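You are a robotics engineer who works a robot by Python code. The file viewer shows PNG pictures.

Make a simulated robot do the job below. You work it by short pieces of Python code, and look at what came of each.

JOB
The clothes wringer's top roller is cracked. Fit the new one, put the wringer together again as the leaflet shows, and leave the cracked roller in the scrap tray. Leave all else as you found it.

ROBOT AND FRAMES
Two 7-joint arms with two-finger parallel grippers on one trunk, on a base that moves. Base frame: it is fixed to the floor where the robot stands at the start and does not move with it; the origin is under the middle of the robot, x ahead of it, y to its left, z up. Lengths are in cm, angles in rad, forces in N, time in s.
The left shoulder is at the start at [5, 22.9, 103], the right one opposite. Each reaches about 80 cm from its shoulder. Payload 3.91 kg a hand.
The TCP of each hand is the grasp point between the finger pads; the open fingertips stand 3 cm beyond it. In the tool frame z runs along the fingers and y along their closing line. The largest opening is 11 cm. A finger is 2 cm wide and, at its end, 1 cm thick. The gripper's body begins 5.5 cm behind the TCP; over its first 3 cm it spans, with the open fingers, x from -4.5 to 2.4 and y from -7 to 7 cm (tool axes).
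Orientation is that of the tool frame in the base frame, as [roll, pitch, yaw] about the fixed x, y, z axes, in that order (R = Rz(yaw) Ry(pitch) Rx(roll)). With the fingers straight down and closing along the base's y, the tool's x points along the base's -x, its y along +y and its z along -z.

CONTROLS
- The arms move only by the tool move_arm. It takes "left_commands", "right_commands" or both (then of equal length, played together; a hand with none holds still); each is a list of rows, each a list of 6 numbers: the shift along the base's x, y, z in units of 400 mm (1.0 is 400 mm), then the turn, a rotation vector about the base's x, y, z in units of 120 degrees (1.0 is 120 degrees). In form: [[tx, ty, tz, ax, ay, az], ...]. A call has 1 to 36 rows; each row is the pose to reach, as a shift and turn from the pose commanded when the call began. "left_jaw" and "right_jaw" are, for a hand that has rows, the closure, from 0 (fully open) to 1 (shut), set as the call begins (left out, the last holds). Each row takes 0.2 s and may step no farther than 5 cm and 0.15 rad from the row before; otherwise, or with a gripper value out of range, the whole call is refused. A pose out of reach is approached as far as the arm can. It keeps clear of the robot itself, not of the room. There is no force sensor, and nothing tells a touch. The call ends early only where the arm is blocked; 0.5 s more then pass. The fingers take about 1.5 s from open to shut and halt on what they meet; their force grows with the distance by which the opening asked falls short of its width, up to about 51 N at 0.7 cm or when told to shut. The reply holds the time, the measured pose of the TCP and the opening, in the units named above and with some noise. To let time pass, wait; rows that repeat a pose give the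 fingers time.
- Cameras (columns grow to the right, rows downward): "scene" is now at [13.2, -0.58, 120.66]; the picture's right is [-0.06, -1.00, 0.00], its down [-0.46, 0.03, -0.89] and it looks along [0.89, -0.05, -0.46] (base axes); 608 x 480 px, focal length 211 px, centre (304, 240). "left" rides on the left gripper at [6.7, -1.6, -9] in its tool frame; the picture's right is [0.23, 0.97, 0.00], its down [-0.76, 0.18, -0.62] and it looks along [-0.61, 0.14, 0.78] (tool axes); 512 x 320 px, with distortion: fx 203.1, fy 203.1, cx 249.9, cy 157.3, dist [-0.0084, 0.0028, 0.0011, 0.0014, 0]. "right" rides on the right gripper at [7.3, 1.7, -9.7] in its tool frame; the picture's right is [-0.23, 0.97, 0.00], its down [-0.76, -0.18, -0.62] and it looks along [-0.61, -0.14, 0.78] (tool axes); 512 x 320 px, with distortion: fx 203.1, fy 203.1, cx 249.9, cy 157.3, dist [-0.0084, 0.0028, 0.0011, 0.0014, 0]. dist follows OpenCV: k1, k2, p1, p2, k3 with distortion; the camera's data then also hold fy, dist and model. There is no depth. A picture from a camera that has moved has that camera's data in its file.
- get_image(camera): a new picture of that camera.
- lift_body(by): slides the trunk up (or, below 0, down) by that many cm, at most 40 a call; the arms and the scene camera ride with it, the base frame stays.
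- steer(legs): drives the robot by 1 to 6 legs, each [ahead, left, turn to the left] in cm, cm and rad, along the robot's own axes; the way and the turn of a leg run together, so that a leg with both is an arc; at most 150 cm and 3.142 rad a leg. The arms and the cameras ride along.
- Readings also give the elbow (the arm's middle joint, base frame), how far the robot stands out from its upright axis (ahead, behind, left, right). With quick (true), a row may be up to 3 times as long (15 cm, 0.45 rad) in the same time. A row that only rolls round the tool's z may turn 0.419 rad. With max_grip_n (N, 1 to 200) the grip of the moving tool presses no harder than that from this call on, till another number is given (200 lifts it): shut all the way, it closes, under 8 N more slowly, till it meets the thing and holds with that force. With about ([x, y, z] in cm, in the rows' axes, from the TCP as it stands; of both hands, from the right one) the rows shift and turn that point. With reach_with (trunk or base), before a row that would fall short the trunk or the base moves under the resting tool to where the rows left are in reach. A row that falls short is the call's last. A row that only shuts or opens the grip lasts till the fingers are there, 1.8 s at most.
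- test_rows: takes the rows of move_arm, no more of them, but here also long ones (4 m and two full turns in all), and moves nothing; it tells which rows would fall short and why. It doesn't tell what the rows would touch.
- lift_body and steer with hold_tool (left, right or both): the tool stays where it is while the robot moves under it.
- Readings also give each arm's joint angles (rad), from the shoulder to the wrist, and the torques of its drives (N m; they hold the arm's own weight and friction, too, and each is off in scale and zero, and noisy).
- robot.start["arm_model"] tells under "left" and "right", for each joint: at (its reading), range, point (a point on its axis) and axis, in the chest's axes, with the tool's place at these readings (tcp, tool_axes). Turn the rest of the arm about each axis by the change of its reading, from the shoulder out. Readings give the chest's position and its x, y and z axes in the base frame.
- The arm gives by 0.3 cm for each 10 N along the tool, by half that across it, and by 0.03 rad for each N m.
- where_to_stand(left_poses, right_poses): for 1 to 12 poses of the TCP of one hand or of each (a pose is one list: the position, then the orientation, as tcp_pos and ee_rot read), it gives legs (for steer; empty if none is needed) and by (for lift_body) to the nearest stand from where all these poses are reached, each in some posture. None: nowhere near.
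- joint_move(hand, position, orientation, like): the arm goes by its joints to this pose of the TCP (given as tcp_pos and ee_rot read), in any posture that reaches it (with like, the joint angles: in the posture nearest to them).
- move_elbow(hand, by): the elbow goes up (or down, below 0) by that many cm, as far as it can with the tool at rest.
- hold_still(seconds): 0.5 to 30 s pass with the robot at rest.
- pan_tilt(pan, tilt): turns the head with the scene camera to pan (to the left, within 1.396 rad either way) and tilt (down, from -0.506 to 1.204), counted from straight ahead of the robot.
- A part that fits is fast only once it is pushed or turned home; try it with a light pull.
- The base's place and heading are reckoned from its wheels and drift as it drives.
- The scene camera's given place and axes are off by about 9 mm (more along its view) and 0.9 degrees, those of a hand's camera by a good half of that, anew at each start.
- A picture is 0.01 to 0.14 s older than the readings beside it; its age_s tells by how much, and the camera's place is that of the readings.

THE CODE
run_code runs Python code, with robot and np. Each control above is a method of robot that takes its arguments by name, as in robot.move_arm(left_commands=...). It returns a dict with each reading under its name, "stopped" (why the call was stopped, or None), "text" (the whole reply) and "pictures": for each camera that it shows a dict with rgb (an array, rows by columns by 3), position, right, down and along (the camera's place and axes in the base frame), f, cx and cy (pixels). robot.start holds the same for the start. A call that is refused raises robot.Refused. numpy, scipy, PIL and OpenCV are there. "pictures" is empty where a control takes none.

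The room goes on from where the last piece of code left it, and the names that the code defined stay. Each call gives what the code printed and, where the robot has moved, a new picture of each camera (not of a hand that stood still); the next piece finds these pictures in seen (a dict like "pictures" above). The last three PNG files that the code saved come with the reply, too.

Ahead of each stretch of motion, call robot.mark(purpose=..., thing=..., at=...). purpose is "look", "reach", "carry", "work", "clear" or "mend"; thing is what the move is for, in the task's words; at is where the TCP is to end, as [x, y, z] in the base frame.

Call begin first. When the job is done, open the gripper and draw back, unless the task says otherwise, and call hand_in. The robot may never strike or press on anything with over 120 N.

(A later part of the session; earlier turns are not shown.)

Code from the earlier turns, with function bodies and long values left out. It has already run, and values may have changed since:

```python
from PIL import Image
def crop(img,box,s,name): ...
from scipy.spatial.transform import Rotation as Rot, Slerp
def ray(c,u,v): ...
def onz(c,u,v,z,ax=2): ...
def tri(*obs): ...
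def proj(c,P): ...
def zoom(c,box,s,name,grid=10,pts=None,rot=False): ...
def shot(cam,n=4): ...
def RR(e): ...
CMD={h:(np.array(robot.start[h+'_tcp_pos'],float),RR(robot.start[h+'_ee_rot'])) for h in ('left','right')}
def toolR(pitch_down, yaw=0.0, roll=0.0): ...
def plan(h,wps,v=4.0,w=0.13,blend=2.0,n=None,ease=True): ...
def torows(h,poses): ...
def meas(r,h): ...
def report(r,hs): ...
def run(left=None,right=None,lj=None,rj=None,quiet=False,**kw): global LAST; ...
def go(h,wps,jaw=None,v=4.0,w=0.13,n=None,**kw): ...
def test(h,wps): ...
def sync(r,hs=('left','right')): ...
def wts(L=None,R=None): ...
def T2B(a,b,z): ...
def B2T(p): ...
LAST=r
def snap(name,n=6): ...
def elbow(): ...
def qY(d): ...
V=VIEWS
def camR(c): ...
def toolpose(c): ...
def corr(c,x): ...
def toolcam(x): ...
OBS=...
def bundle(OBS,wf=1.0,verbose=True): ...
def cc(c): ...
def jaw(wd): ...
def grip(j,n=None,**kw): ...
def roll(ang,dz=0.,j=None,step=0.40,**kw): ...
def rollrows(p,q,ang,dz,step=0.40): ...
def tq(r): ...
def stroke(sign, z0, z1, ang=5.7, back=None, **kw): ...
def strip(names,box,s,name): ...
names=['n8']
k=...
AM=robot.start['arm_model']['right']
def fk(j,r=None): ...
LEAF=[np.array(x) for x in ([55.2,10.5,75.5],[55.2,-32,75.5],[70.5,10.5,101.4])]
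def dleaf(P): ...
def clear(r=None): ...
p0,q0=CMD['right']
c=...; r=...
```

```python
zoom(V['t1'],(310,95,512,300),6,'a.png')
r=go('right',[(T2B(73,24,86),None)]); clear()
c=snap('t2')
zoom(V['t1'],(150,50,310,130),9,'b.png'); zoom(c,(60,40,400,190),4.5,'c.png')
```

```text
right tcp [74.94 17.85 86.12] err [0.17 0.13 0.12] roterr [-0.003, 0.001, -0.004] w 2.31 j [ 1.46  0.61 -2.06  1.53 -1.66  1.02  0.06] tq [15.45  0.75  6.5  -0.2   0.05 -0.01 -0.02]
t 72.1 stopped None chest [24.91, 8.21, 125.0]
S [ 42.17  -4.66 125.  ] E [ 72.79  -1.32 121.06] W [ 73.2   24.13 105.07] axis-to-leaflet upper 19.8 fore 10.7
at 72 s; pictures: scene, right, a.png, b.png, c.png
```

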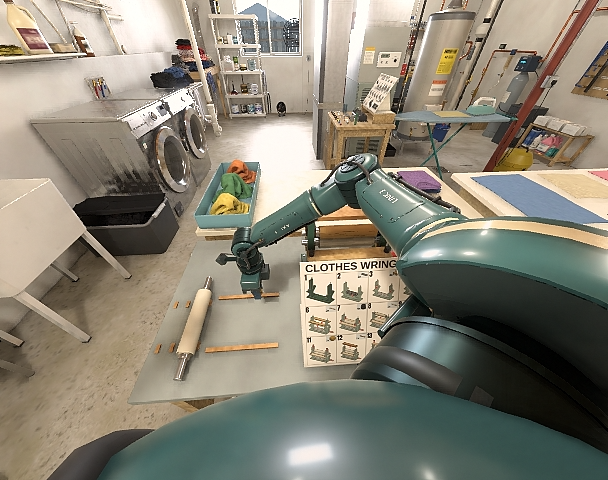

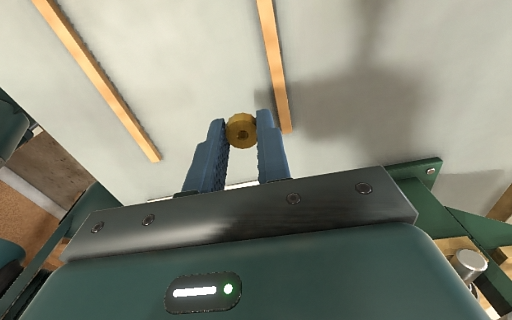

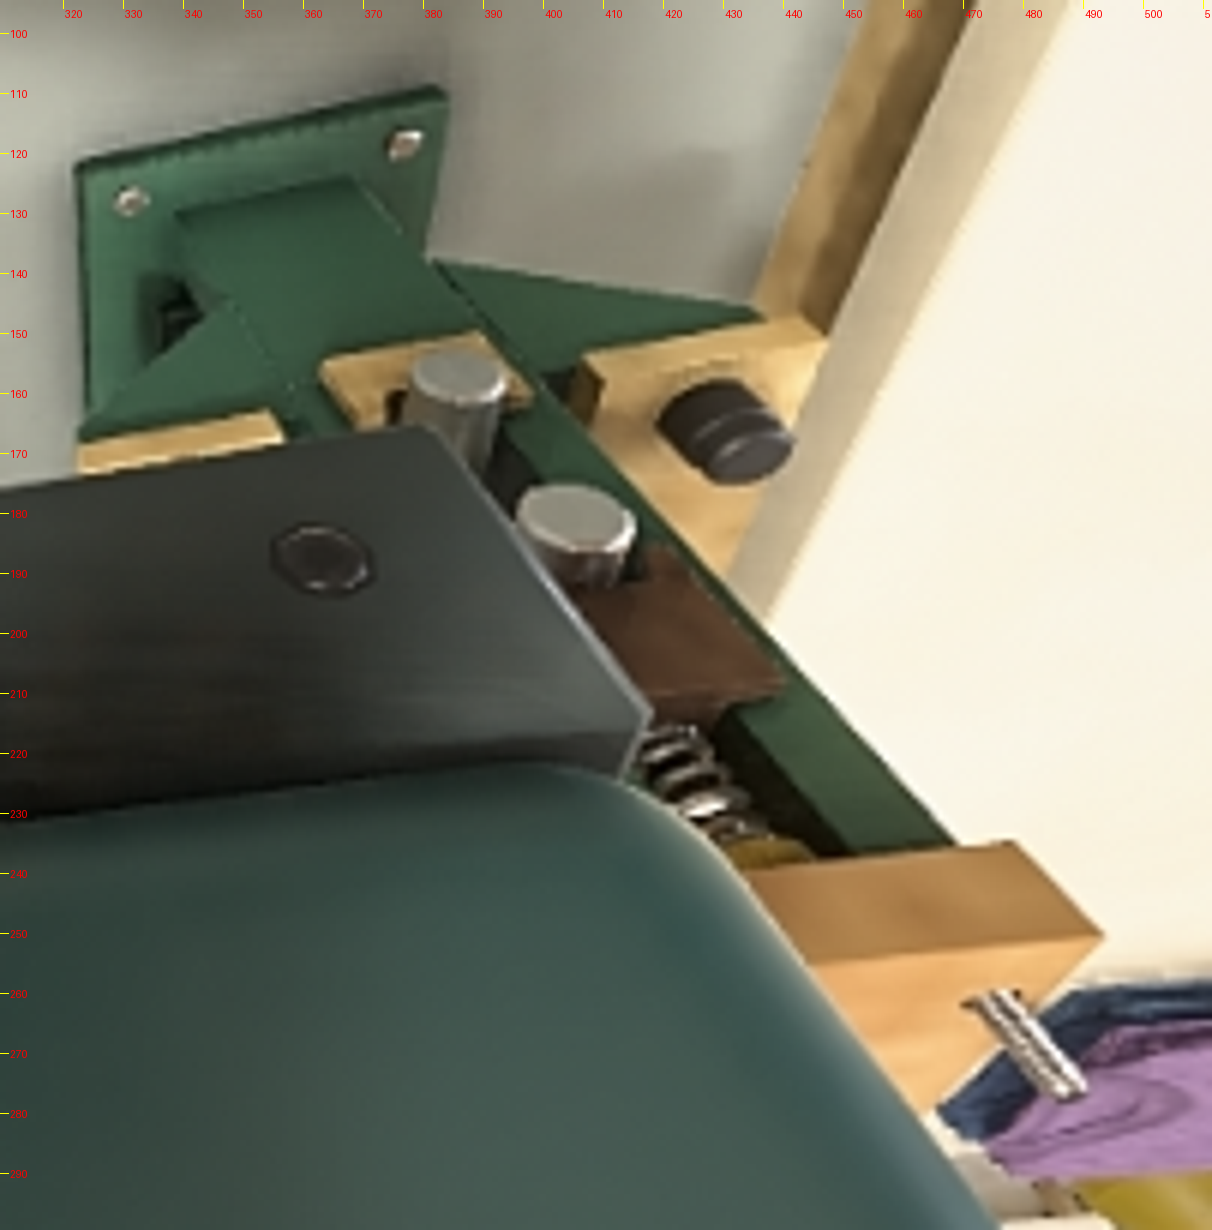

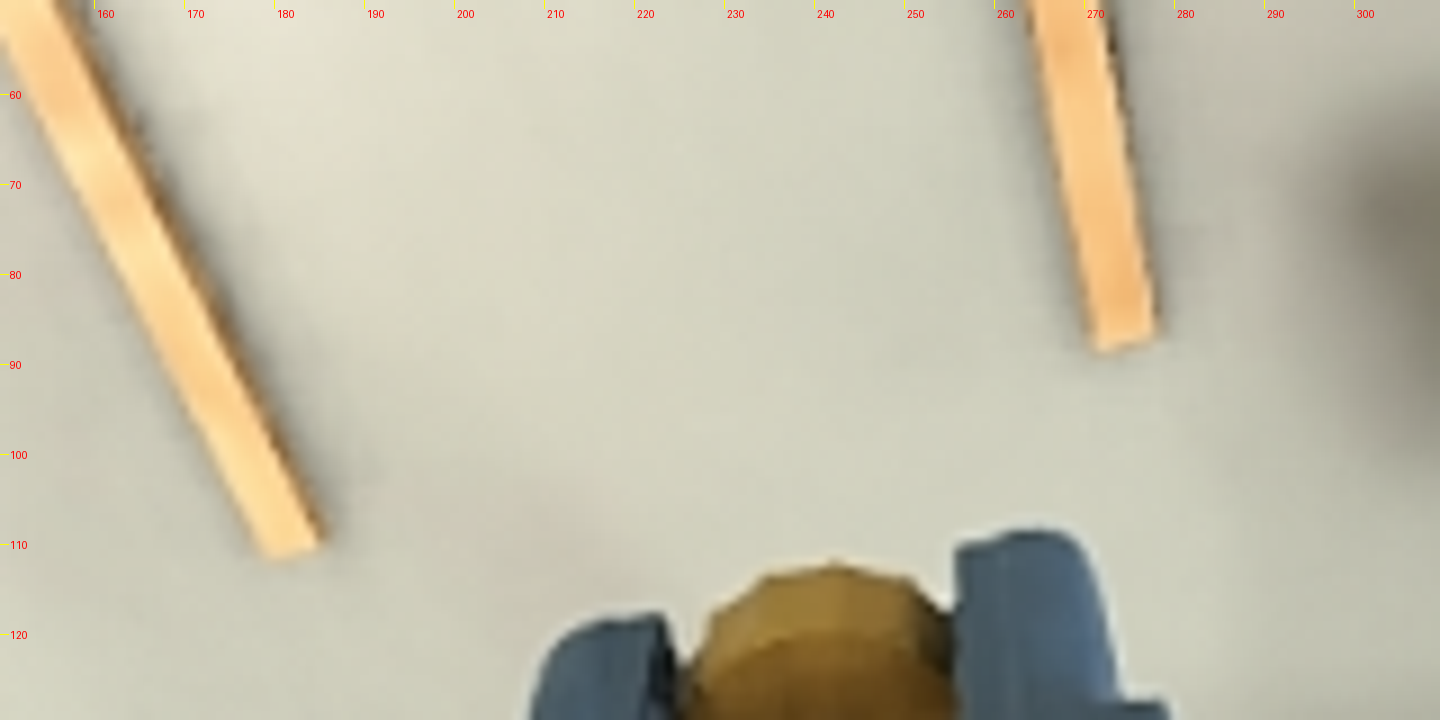

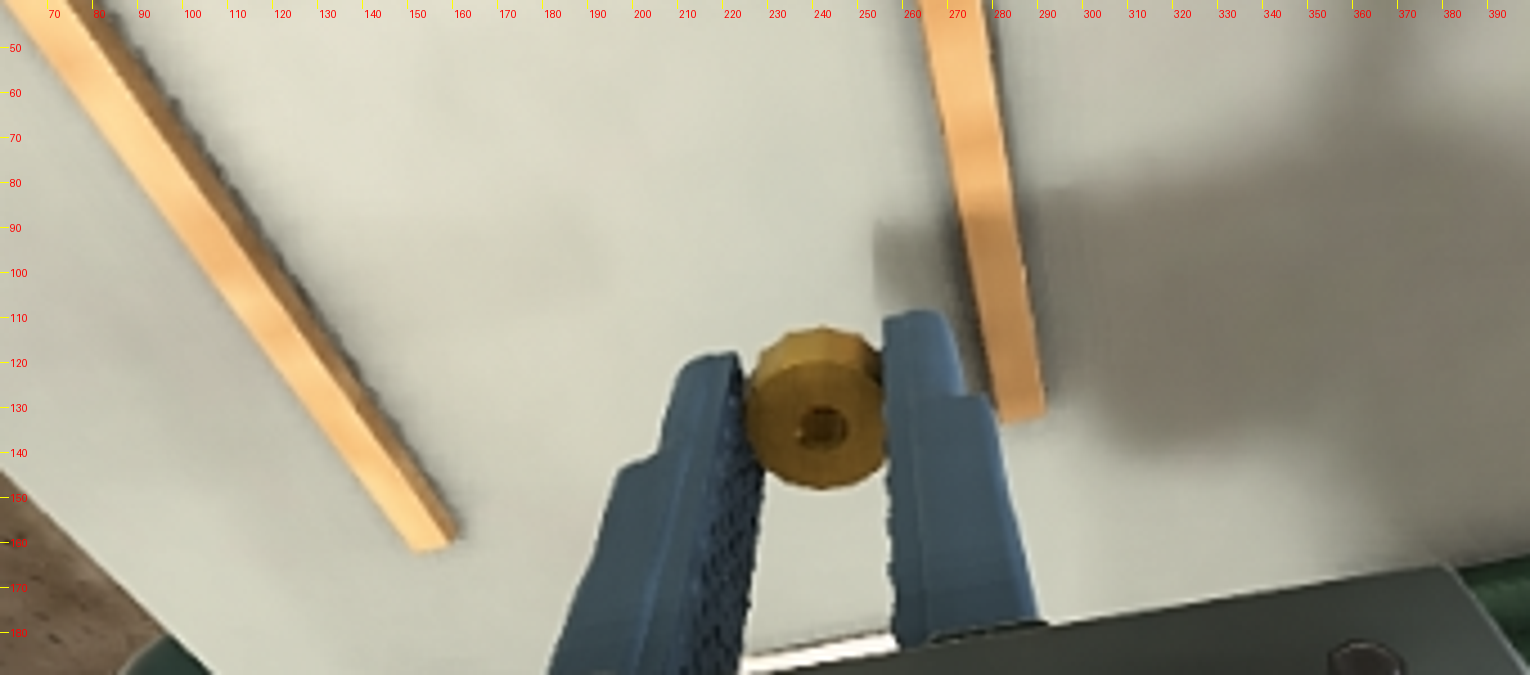

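```python
OBS['strip2R'].update({'t1':(274.7,87.9),'t2':(286.7,132.6)})
OBS['strip1R']={'t1':(181.6,111.1),'t2':(154.5,161.5),'n3':(275.5,172.5)}
OBS['nutL'].update({'n5':(242,133.7)}); OBS['holeL'].update({'n5':(285.8,89.7)}); OBS['barFL'].update({'n5':(310.5,103.5)})
OBS['screwBL']={'n2':(248,24.8),'t1':(376.7,118.2),'t2':(430.5,171)}
OBS['knobBL'].update({'t1':(434,170.5)})
X,PT=bundle(OBS,1.0)
for n in PT: print(n,B2T(PT[n]))
a=cc(V['t2']); top=onz(a,158.5,161,PT['strip1R'][2]); print(top,[ (dz,proj(a,top-[0,0,dz])) for dz in (.4,.6,.8,1.)])
robot.mark(purpose='carry',thing='left nut',at=list(T2B(73,24,78.5)))
r=robot.move_elbow(hand='right',by=6); LAST=r; report(r,['right']); clear()
zoom(V['t2'],(135,140,175,170),25,'a.png',grid=5)
```

```text
x [-0.0375, 0.5562, -0.5879, 0.0029, -0.0044, -0.0015, 0.9597, 3.0195] 
sd [0.0671, 0.0472, 0.1261, 0.0017, 0.0023, 0.0024, 0.0364, 0.1022] rms 12.282938144679466
nutL [ 92.33  -0.88 103.14] [0.03 0.03 0.14]
holeL [ 88.4   -0.67 101.65] [0.04 0.04 0.15]
barFL [ 87.71   1.28 101.7 ] [0.04 0.04 0.15]
knobBL [96.25 -1.05 89.58] [0.06 0.07 0.17]
boardBL [98.7   0.31 88.1 ] [0.06 0.06 0.37]
strip2R [77.97 11.77 76.31] [0.05 0.07 0.17]
boardFL [82.03  1.12 88.07] [0.09 0.07 0.33]
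strip1R [60.79 12.7  76.19] [0.2  0.15 0.3 ]
screwBL [94.44  0.85 77.01] [0.09 0.12 0.18]
[  0.3  -0.   -0.1   0.9  -0.3  -0.4  -0.3   0.7   0.6  -0.6   0.2  -0.1   0.3   0.5  -0.   -0.5  -0.8   1.4   2.1  -0.6   0.2   1.2  -0.2  -0.1  -0.3   0.2
  -0.9  -0.    2.5  -0.6  -0.3   1.1  -0.6  -0.1   0.1  -0.4  -0.3   0.1  -0.2  -0.2  -0.5   0.   94.9 -57.8   0.2   0.5   0.2  -0.7  -0.1   0.3  -0.3  -0.
  -0.2  -0.    0.3  -0.5   0.1  -0.    1.    0.9   0.1  -0.8   0.3   0.5  -0.4   0.1  -0.6  -0.6  -0.6   0.3  -0.3   0.3   0.3  -0.4  -0.1   1.4  -1.5   0.4
  -0.5  -0.2  -0.2   0.2]
nutL [ 92.07   6.96 103.14]
holeL [ 88.14   6.84 101.65]
barFL [ 87.28   8.72 101.7 ]
knobBL [95.99  7.12 89.58]
boardBL [98.32  8.69 88.1 ]
strip2R [76.69 18.35 76.31]
boardFL [81.64  8.08 88.07]
strip1R [59.49 17.81 76.19]
screwBL [94.02  8.87 77.01]
[61.33 12.61 76.19] [(0.4, array([[159.57, 159.04]])), (0.6, array([[160.1 , 158.08]])), (0.8, array([[160.62, 157.12]])), (1.0, array([[161.13, 156.18]]))]
right tcp [74.99 17.74 86.11] err [0.22 0.02 0.11] roterr [-0.003, 0.001, -0.004] w 2.31 j [ 1.68  0.44 -2.46  1.52 -1.37  0.74  0.04] tq [14.87  0.22  5.75 -1.93  0.13  0.13 -0.11]
t 73.3 stopped None chest [24.87, 8.18, 125.33]
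S [ 42.13  -4.7  125.32] E [ 72.07   3.4  127.01] W [ 73.18  24.09 105.23] axis-to-leaflet upper 25.5 fore 12.7
at 73 s; pictures: scene, a.png
```

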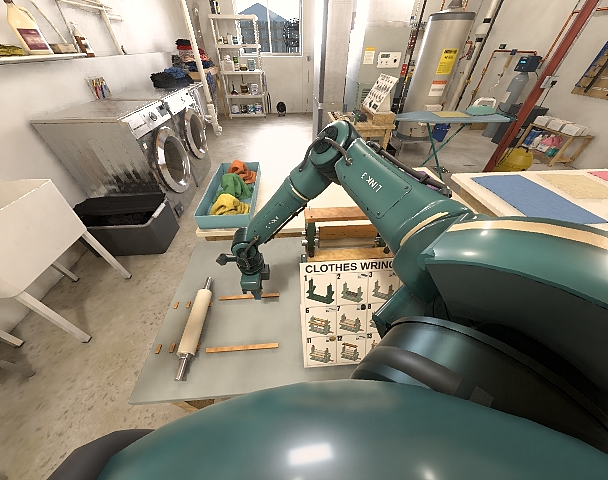

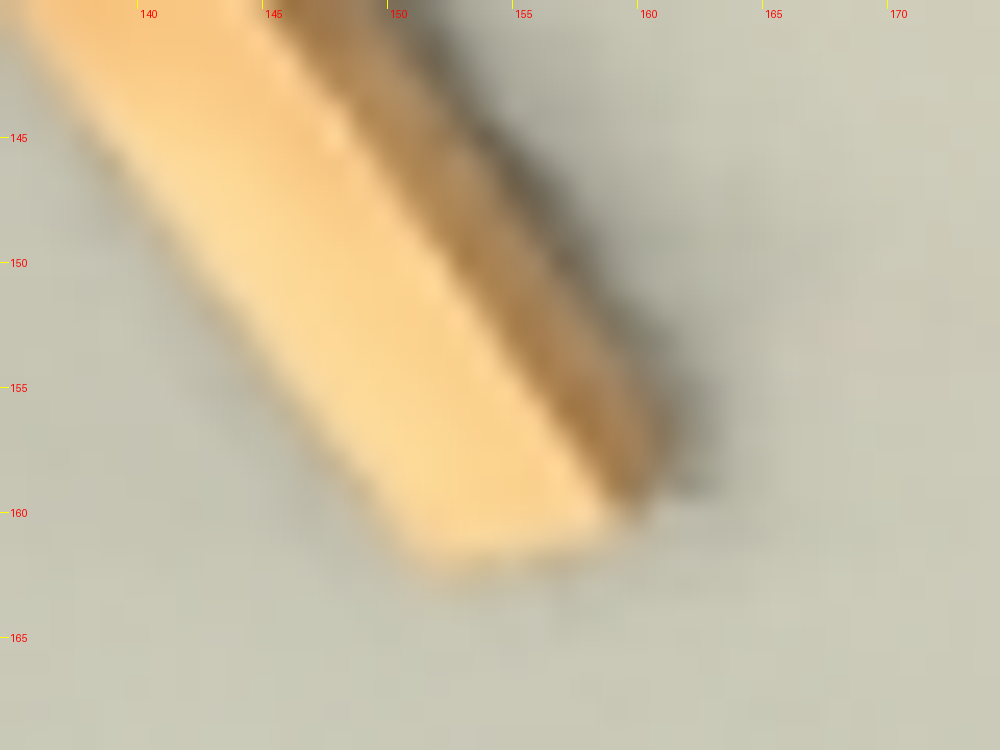

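```python
del OBS['strip2R']['n3']
X,PT=bundle(OBS,1.0,False)
LEAF=[np.array(x) for x in ([53.6,11.1,75.5],[53.6,-31.3,75.5],[69.1,11.1,101.6])]
def force(r,r0):
    pts,ax,_=fk(r['right_joint angles'],r); J=np.cross(ax,pts[7]-pts[:7])/100
    return -np.linalg.lstsq(J[:6],(tq(r)-tq(r0))[:6],rcond=None)[0]
NUT1=T2B(71.3,25,78.6)
r0=go('right',[(NUT1+[0,0,1.2],None)],v=2.5); clear()
r=go('right',[(NUT1,None)],v=0.6); print('F',force(r,r0))
c=snap('t3'); zoom(c,(160,60,330,170),7,'a.png')
```

```text
right tcp [73.19 18.78 79.73] err [ 0.02 -0.08 -0.07] roterr [-0.003, 0.001, -0.004] w 2.31 j [ 1.45  0.43 -2.31  1.4  -1.56  0.78  0.11] tq [15.24  0.57  5.77 -1.07  0.21 -0.04 -0.13]
t 74.6 stopped None chest [24.82, 8.18, 124.9]
S [ 42.08  -4.7  124.9 ] E [ 71.56   3.8  120.09] W [71.3  24.94 98.71] axis-to-leaflet upper 18.6 fore 8.1
right tcp [73.32 18.83 79.18] err [ 0.15 -0.03  0.58] roterr [-0.004, -0.001, -0.004] w 2.31 j [ 1.37  0.46 -2.2   1.37 -1.63  0.84  0.09] tq [10.55 -0.32  4.16 -0.83 -0.18 -0.81 -0.05]
t 75.4 stopped None chest [24.67, 8.13, 125.09]
F [-0.2  -3.27 13.28]
at 75 s; pictures: scene, right, a.png
```

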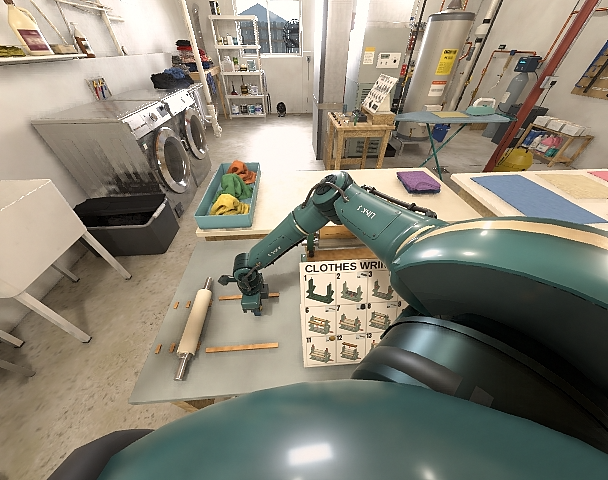

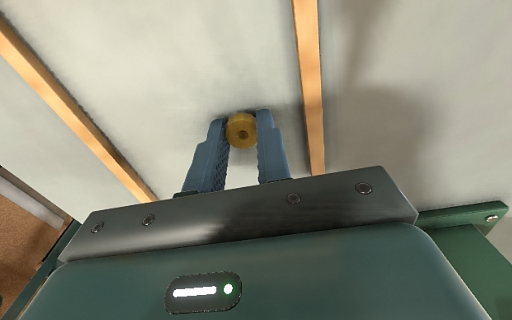

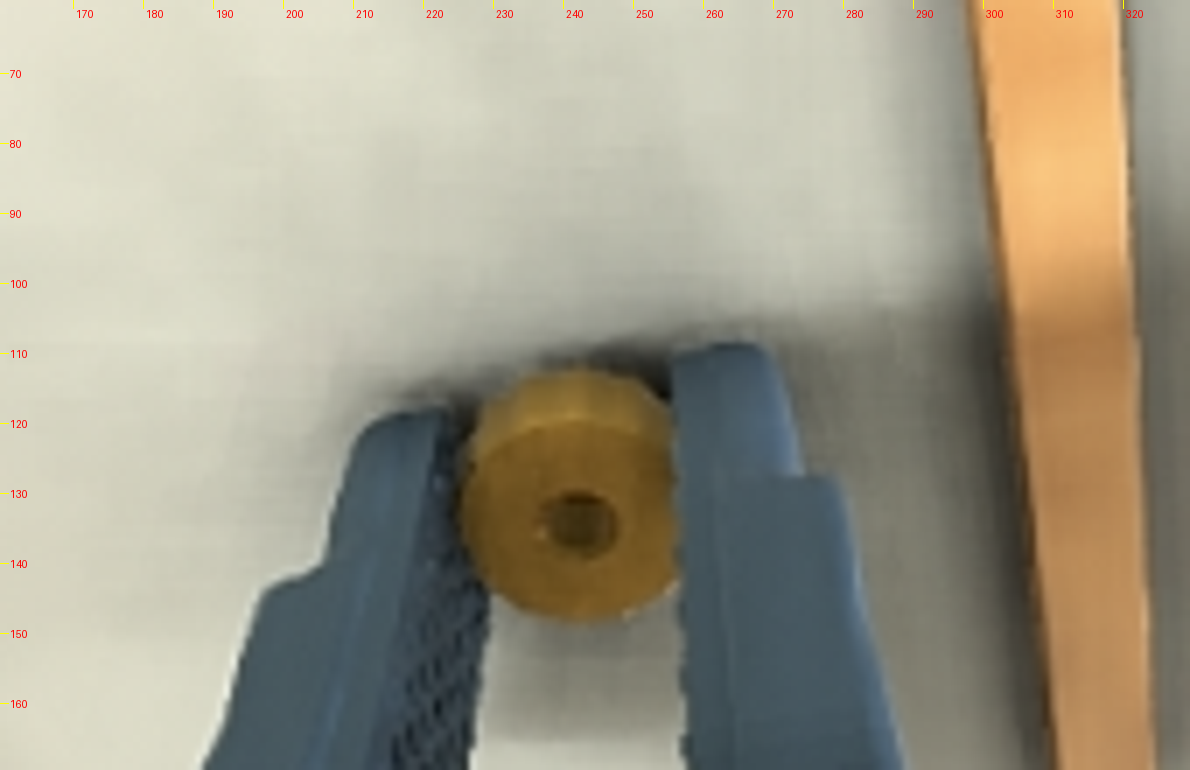

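```python
NUT1=T2B(71.3,25,79.1)
r=go('right',[(NUT1-[0,0,0.05],None)],quiet=True)
robot.mark(purpose='clear',thing='left nut',at=list(NUT1+[0,0,8]))
r=grip(jaw(4.0),quiet=True)
r=go('right',[(NUT1+[0,0,6],None)],quiet=True); c=snap('t4'); zoom(c,(160,60,330,170),7,'a.png')
NRg=onz(cc(V['n1']),47.5,135.5,103.1); print(NRg,B2T(NRg))
robot.mark(purpose='reach',thing='right nut',at=[NRg[0],NRg[1],104.9])
r=go('right',[(T2B(73,25,100),qY(-2.2)),(T2B(83,15,109),qY(-2.8)),([NRg[0],NRg[1],110],qY(-4.1))],w=0.14); clear()
c=snap('m1'); zoom(c,(100,0,440,190),4.5,'b.png')
zoom(V['n1'],(0,80,100,160),12,'c.png')
```

```text
[ 90.83 -26.3  103.1 ] [ 92.73 -18.5  103.1 ]
right tcp [ 90.84 -26.27 110.03] err [0.01 0.03 0.03] roterr [0.004, 0.001, -0.002] w 4.01 j [ 2.08  1.51 -2.01  1.19 -1.57  1.65  1.3 ] tq [ 7.01 -8.17  6.86 -0.5   0.2   0.02 -0.11]
t 82.2 stopped None chest [24.8, 8.28, 125.54]
S [ 42.05  -4.6  125.54] E [ 63.94 -26.61 126.64] W [ 92.79 -18.51 129.05] axis-to-leaflet upper 25.6 fore 25.4
at 82 s; pictures: scene, right, a.png, b.png, c.png
```

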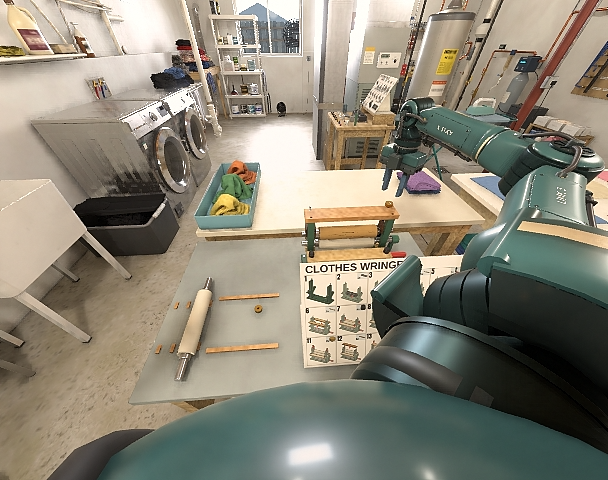

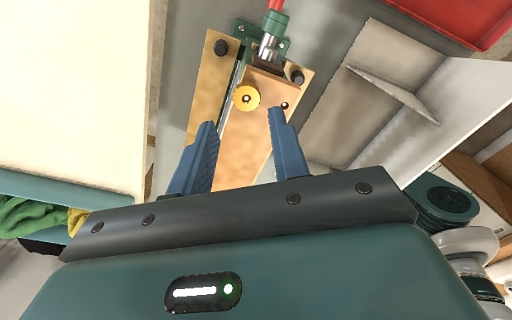

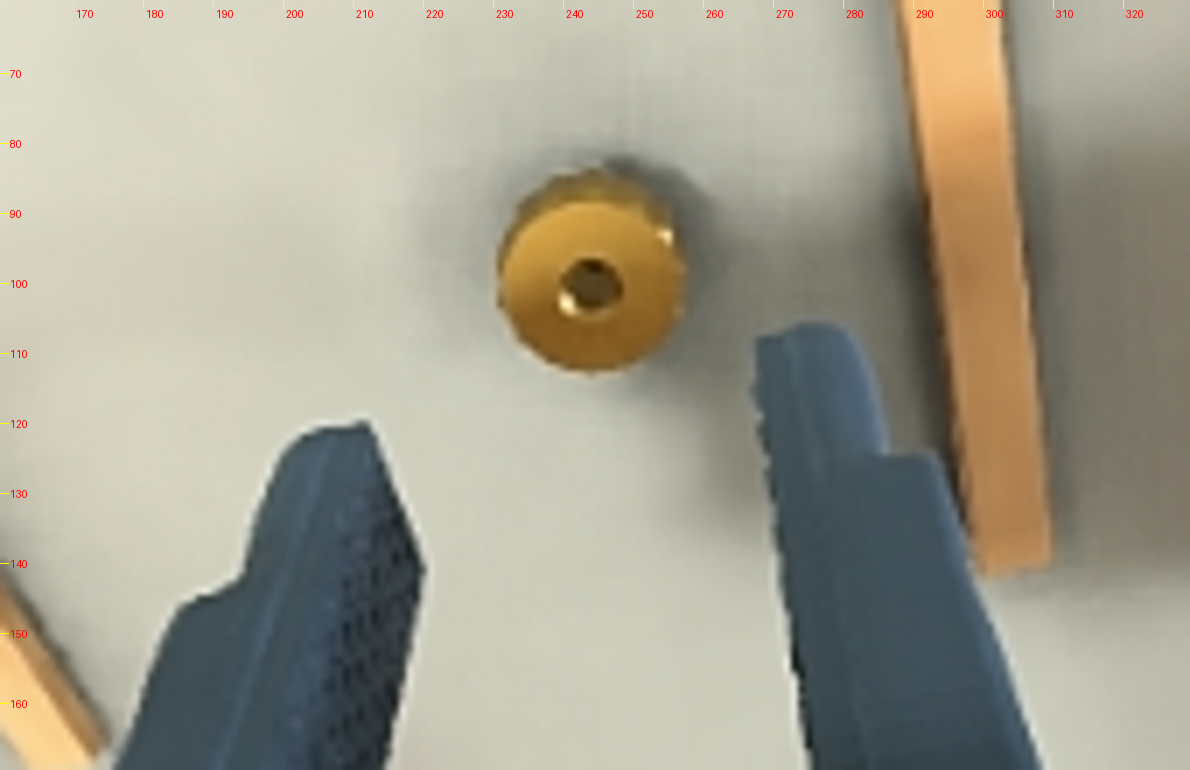

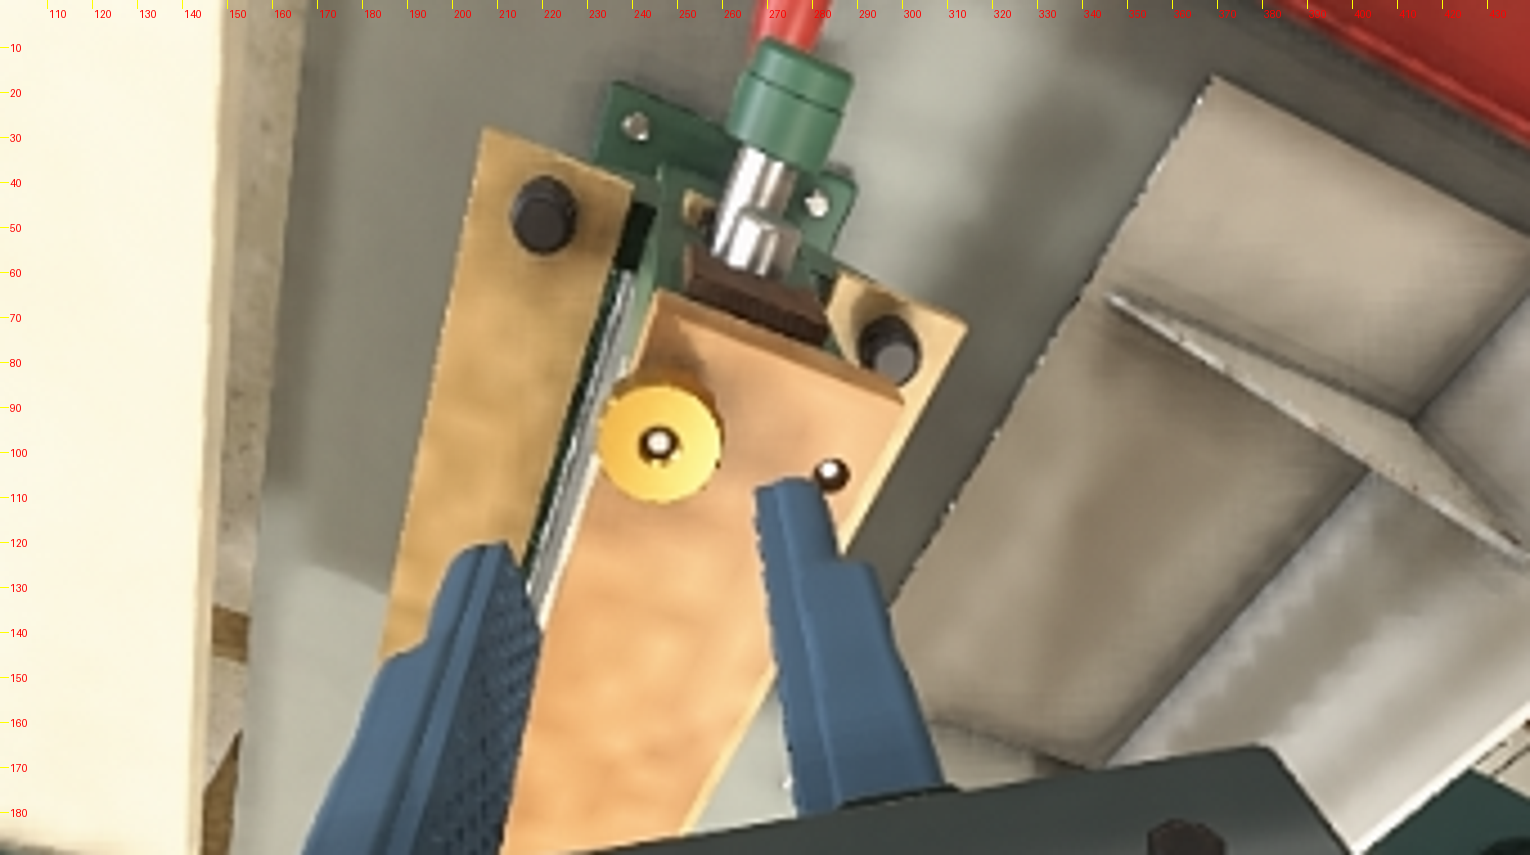

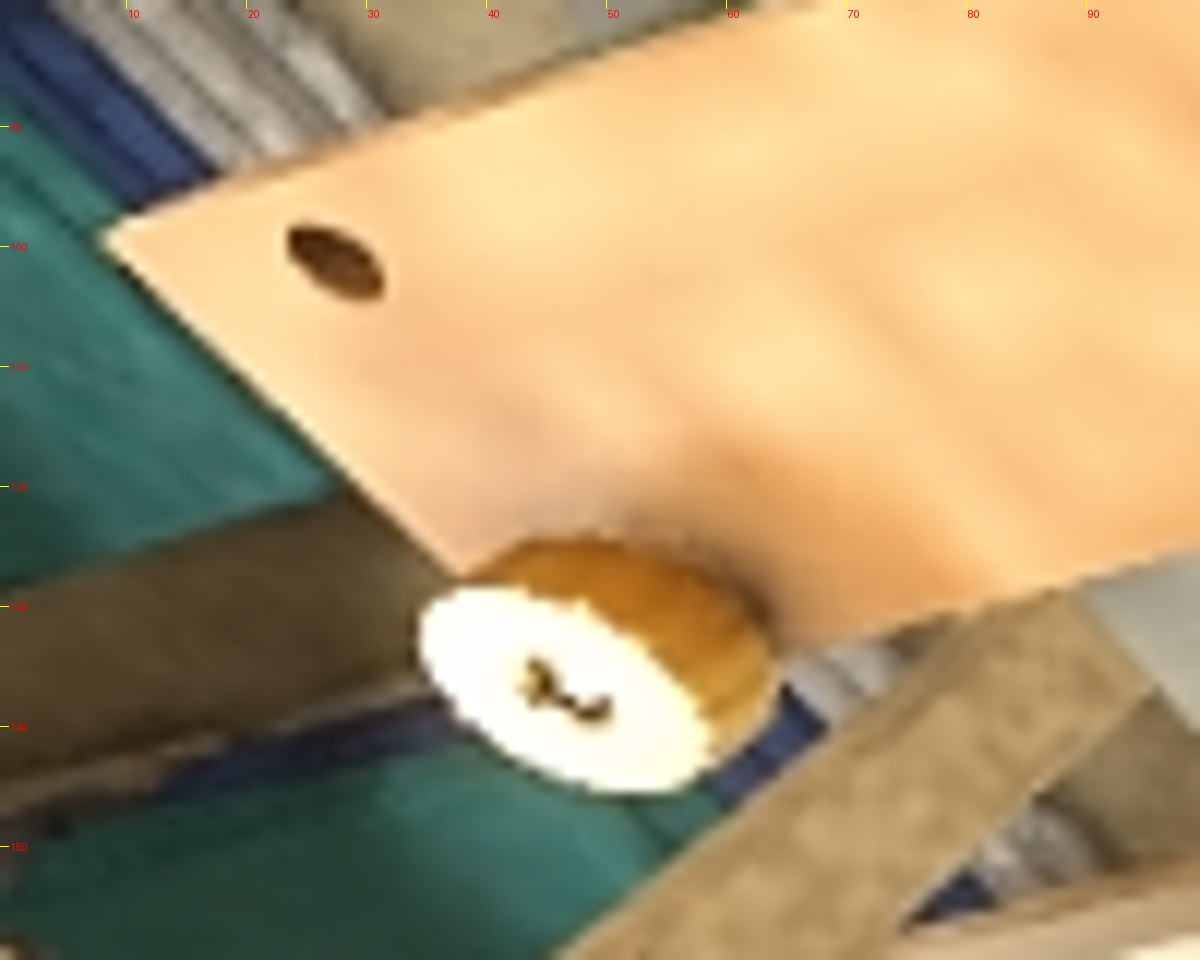

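```python
OBS['nutR']={'m1':(246,98.3),'n1':(46.8,136.8)}
OBS['holeR']={'m1':(284.2,104.8),'n1':(27.5,101.3)}
OBS['barFR']={'m1':(300.3,89.3),'n1':(8,99.3)}
OBS['nut1']={'t3':(242,134.4),'t4':(243.8,100.3)}
OBS['strip2R']['t4']=(304.2,141)
X,PT=bundle(OBS,1.0,False); print(np.round(X,4).tolist())
for n in PT: print(n,PT[n],B2T(PT[n]))
NR=PT['nutR'].copy(); NR2=onz(cc(V['m1']),246,98.3,PT['nutL'][2]); print(NR2)
r=go('right',[([NR2[0],NR2[1],107.3],qY(-5.65))],w=0.14)
c=snap('m2'); zoom(c,(160,60,330,170),8,'a.png',pts=proj(cc(c),[NR2]))
```

```text
[0.07, 0.6325, -0.6606, 0.0043, -0.0068, 0.003]
nutL [ 92.33  -0.87 103.07] [ 92.07   6.98 103.07]
holeL [ 88.36  -0.64 101.56] [ 88.1    6.86 101.56]
barFL [ 87.67   1.33 101.61] [ 87.24   8.77 101.61]
knobBL [96.25 -1.1  89.62] [95.99  7.08 89.62]
boardBL [98.74  0.3  88.04] [98.36  8.68 88.04]
strip2R [77.95 11.77 76.36] [76.67 18.35 76.36]
boardFL [81.99  1.17 87.99] [81.59  8.13 87.99]
strip1R [60.78 12.82 76.32] [59.48 17.93 76.32]
screwBL [94.39  0.82 77.1 ] [93.98  8.83 77.1 ]
nutR [ 90.76 -26.71 103.06] [ 92.7  -18.91 103.06]
holeR [ 86.82 -26.51 101.5 ] [ 88.76 -19.05 101.5 ]
barFR [ 85.96 -28.4  101.5 ] [ 88.06 -21.   101.5 ]
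nut1 [73.22 18.86 77.46] [71.35 25.   77.46]
[ 90.72 -26.72 103.07]
right tcp [ 90.66 -26.7  107.2 ] err [-0.06  0.02 -0.1 ] roterr [0.0, -0.001, -0.001] w 4.01 j [ 1.94  1.53 -1.93  1.2  -1.56  1.58  2.85] tq [ 7.14 -6.25  7.32 -0.61  0.17  0.17 -0.04]
t 85.1 stopped None chest [24.81, 8.28, 125.53]
at 85 s; pictures: scene, right, a.png
```

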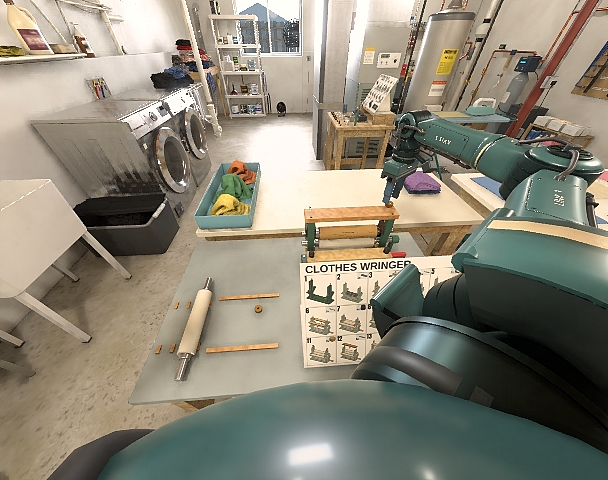

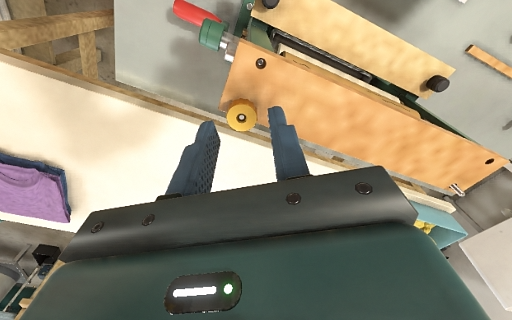

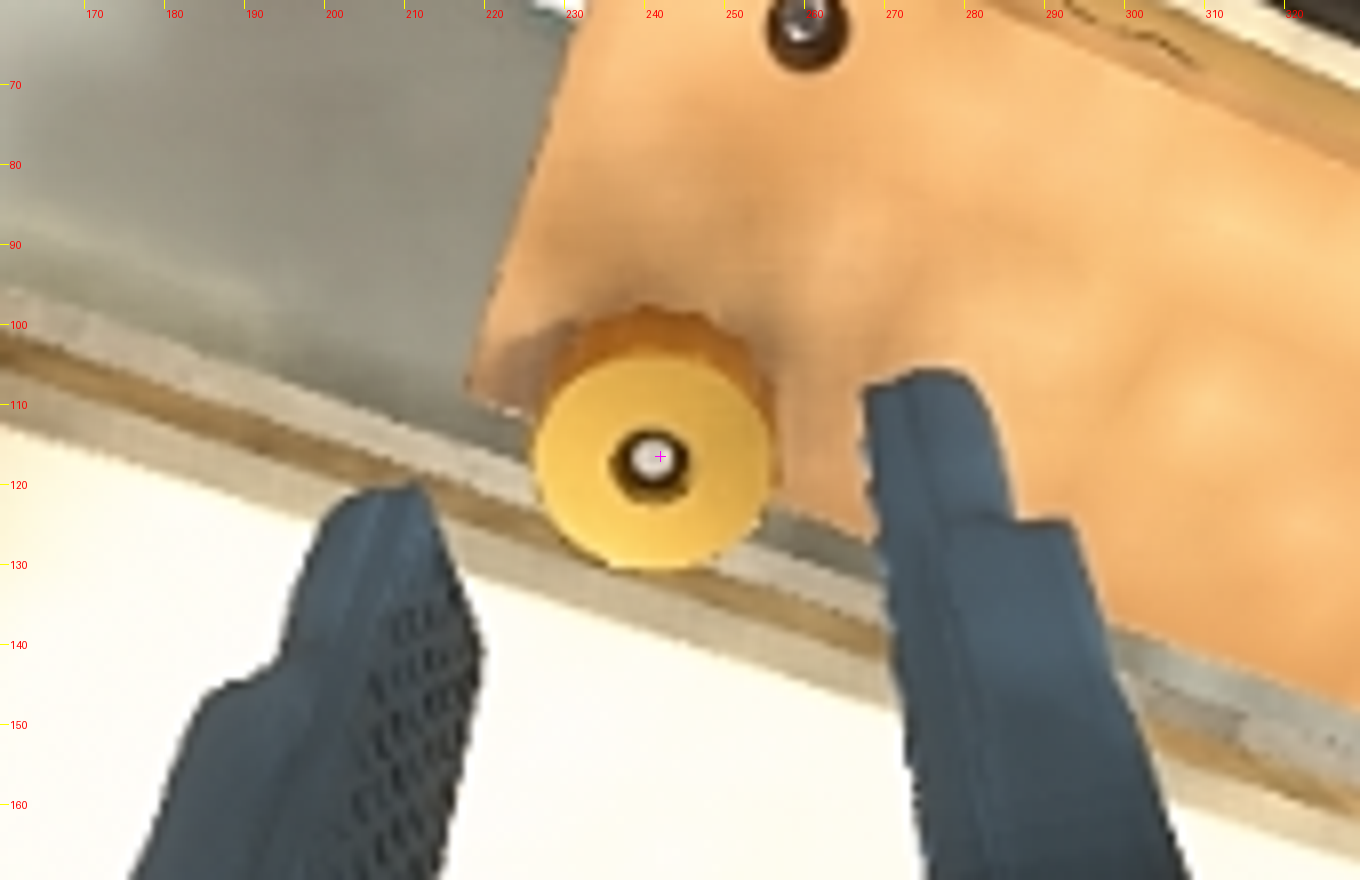

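```python
OBS['nutR']['m2']=(241.1,117.6); OBS['holeR']['m2']=(260.4,62.8)
X,PT=bundle(OBS,1.0,False); NR=PT['nutR'].copy(); print(NR)
r=go('right',[([NR[0],NR[1],104.9],None)],v=1.0)
r1=grip(1.0); snap('m3')
robot.mark(purpose='work',thing='right nut',at=[NR[0],NR[1],105.6])
r=roll(5.7,0.25); print(force(r,r1)); snap('m4')
def stroke(sign,z0,z1,ang=5.7,back=None,**kw):
    p,q=CMD['right']
    r0=run(right=rollrows(p,q,-sign*(ang if back is None else back),z0-p[2]),rj=jaw(3.5),quiet=True)
    if r0['stopped']: return r0,None
    r1=grip(1.0,quiet=True,**kw)
    p,q=CMD['right']
    r=run(right=rollrows(p,q,sign*ang,z1-z0),quiet=True); F=force(r,r1)
    print('t',r['time'],'z0 %.2f'%z0,r1['right_tcp_pos'],'w',r1['right_width'],'| z1 %.2f'%z1,r['right_tcp_pos'],'w',r['right_width'],'F',F,'tq',tq(r),'j7',r0['right_joint angles'][6],r['right_joint angles'][6],'rerr',round((meas(r,'right')[1]*CMD['right'][1].inv()).as_rotvec()[2],3))
    return r,F
r,F=stroke(1,104.99,105.35); snap('m5')
strip(['m3','m4','m5'],(215,100,270,155),9,'a.png')
```

```text
[ 90.78 -26.75 103.11]
right tcp [ 90.79 -26.84 104.92] err [ 0.01 -0.09  0.02] roterr [0.0, -0.001, 0.001] w 4.01 j [ 1.88  1.52 -1.96  1.2  -1.53  1.5   2.84] tq [ 7.56 -5.05  7.1  -0.54  0.09  0.12 -0.06]
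t 86.2 stopped None chest [24.81, 8.28, 125.54]
right tcp [ 90.8  -26.86 104.93] err [ 0.02 -0.11  0.03] roterr [0.001, -0.003, 0.001] w 2.42 j [ 1.88  1.52 -1.96  1.2  -1.53  1.5   2.84] tq [ 7.04 -5.45  7.02 -1.01  0.12  0.04 -0.09]
t 86.8 stopped None chest [24.81, 8.27, 125.53]
right tcp [ 90.85 -26.87 104.99] err [ 0.07 -0.12 -0.16] roterr [-0.001, -0.004, 0.003] w 2.42 j [ 1.55  1.53 -1.62  1.2  -1.55  1.51 -2.86] tq [ 8.23 -1.49  8.58 -0.13  0.54  0.17 -0.07]
t 90.4 stopped None chest [24.91, 8.2, 125.9]
[  8.67   2.47 -10.46]
t 98.1 z0 104.99 [90.84, -26.76, 105.01] w 2.33 | z1 105.35 [90.74, -26.84, 105.14] w 2.34 F [  4.82   1.92 -10.7 ] tq [ 8.96  8.53  9.31 -0.33  0.34  0.26 -0.05] j7 2.845 -2.857 rerr 0.002
at 98 s; pictures: scene, right, a.png
```

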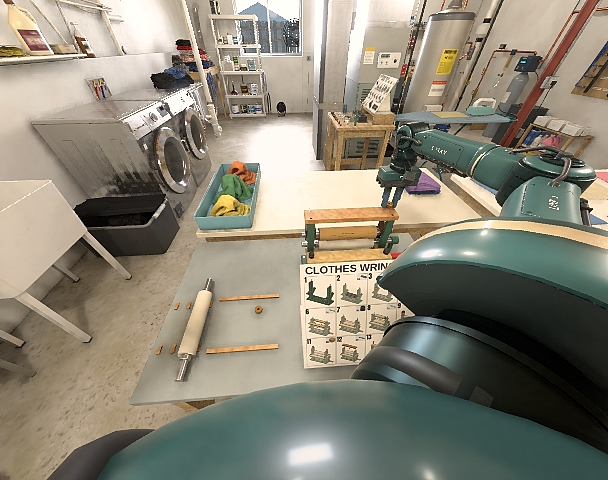

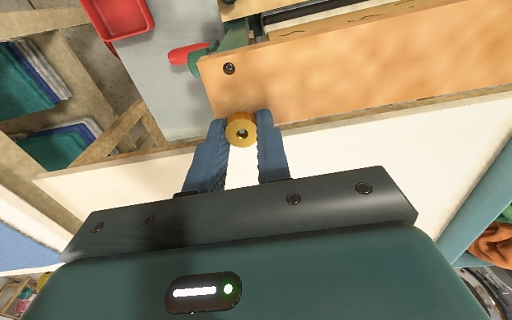

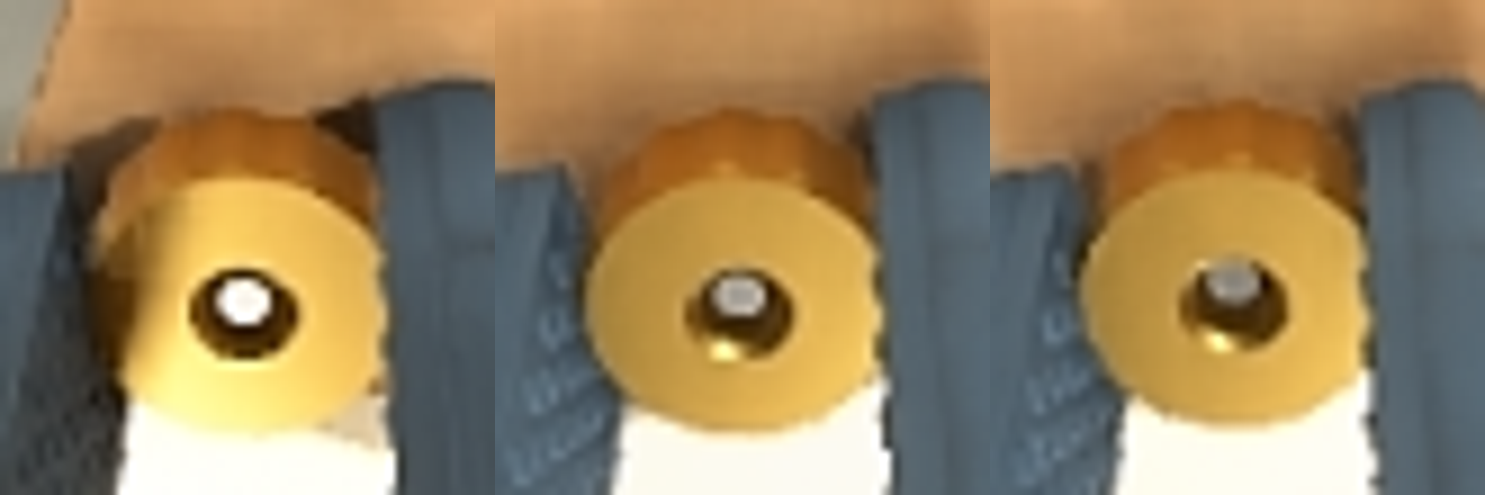

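```python
print(LAST['right_joint angles']); clear()
k=2; names=['m5']
for i in range(3):
    z0=104.9+0.09*k
    r,F=stroke(1,z0,z0+0.36); k+=1; snap('mm%d'%k); names.append('mm%d'%k); print(r['right_joint angles']); clear()
    if r['stopped'] or F[2]>-4.5: print('free?'); break
strip(names,(215,100,270,155),7,'a.png')
```

```text
[1.101, 1.527, -1.129, 1.203, -1.581, 1.531, -2.857]
S [ 42.21  -4.63 125.79] E [ 63.76 -26.98 125.09] W [ 92.74 -19.01 124.07] axis-to-leaflet upper 24.1 fore 23.3
t 105.9 z0 105.08 [90.83, -26.96, 105.03] w 2.32 | z1 105.44 [90.87, -27.03, 105.13] w 2.32 F [ 1.83 -0.65 -8.48] tq [ 9.19 11.26  9.36  0.2   0.49  0.33 -0.1 ] j7 2.848 -2.855 rerr 0.001
[0.84, 1.517, -0.841, 1.203, -1.609, 1.552, -2.855]
S [ 42.07  -4.73 125.78] E [ 63.64 -27.05 124.63] W [ 92.62 -19.05 124.14] axis-to-leaflet upper 23.7 fore 22.9
t 113.9 z0 105.17 [90.82, -26.78, 105.15] w 2.4 | z1 105.53 [90.91, -26.77, 105.2] w 2.3 F [-5.12  0.75 -9.98] tq [11.05 13.93 10.65 -0.27  0.23 -0.31 -0.12] j7 2.85 -2.861 rerr 0.003
[0.7, 1.506, -0.681, 1.201, -1.627, 1.567, -2.861]
S [ 42.12  -4.78 125.8 ] E [ 63.71 -27.05 124.27] W [ 92.7  -19.08 124.18] axis-to-leaflet upper 23.3 fore 22.7
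t 121.9 z0 105.26 [90.79, -27.0, 105.23] w 2.38 | z1 105.62 [90.82, -26.87, 105.56] w 2.32 F [ 0.54  0.63 -0.35] tq [ 7.34 12.49  7.27  0.07  0.17  0.06 -0.07] j7 2.843 -2.857 rerr -0.002
[0.632, 1.499, -0.592, 1.201, -1.642, 1.585, -2.857]
S [ 42.08  -4.61 125.97] E [ 63.69 -26.86 124.26] W [ 92.68 -18.9  124.64] axis-to-leaflet upper 23.3 fore 22.7
free?
at 122 s; pictures: scene, right, a.png
```

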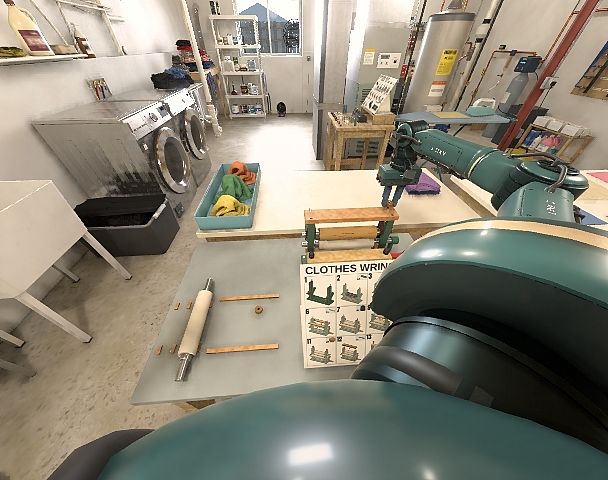

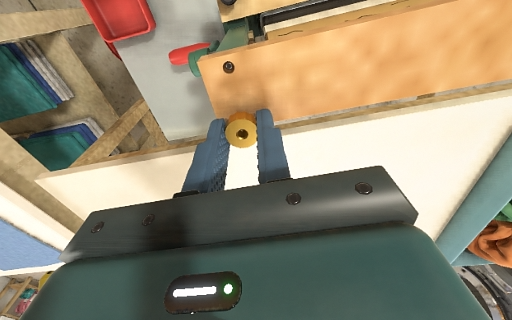

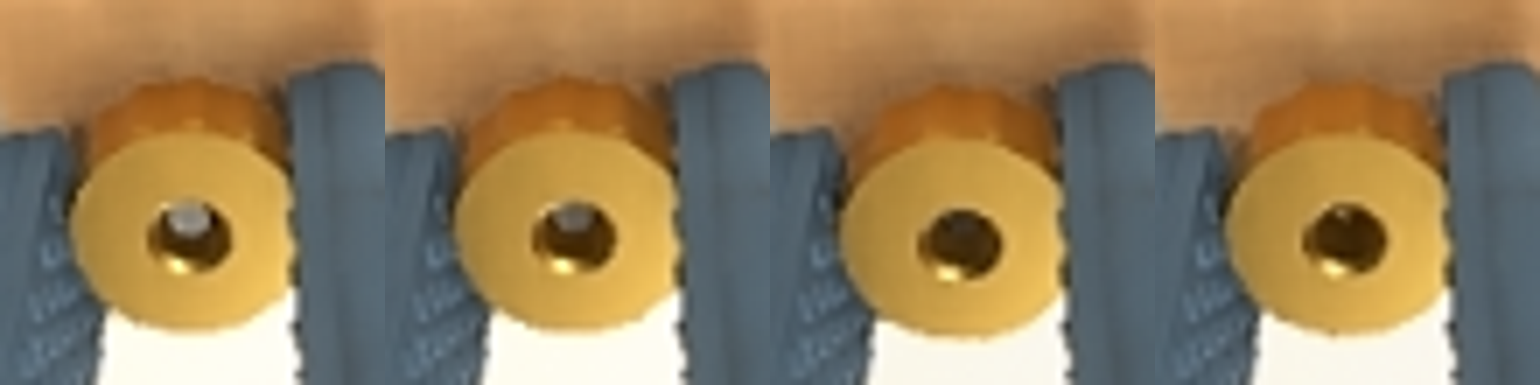

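```python
p0,q0=CMD['right']
NUT2=T2B(65,26,79.1)
robot.mark(purpose='carry',thing='right nut',at=list(NUT2))
r=go('right',[(p0+[0,0,3.5],None)],v=1.3)
c=snap('m9'); zoom(c,(160,60,330,170),7,'a.png')
r=robot.move_elbow(hand='right',by=7); LAST=r; report(r,['right']); clear()
```

```text
right tcp [ 90.83 -26.93 108.92] err [ 0.05 -0.18 -0.2 ] roterr [-0.002, -0.002, -0.004] w 2.32 j [ 0.71  1.49 -0.55  1.2  -1.69  1.7  -2.86] tq [ 8.04 11.58  7.19 -0.08  0.1   0.14 -0.08]
t 123.0 stopped None chest [24.85, 8.27, 125.96]
right tcp [ 90.8  -26.63 109.11] err [ 0.02  0.12 -0.01] roterr [-0.001, -0.003, -0.004] w 2.32 j [ 1.71  1.53 -1.66  1.2  -1.58  1.61 -2.85] tq [ 6.76 -1.99  6.67 -0.9   0.03  0.12 -0.1 ]
t 126.0 stopped None chest [24.83, 8.17, 126.33]
S [ 42.09  -4.71 126.33] E [ 63.74 -26.98 126.62] W [ 92.69 -18.96 128.02] axis-to-leaflet upper 25.6 fore 25.2
at 126 s; pictures: scene, right, a.png
```

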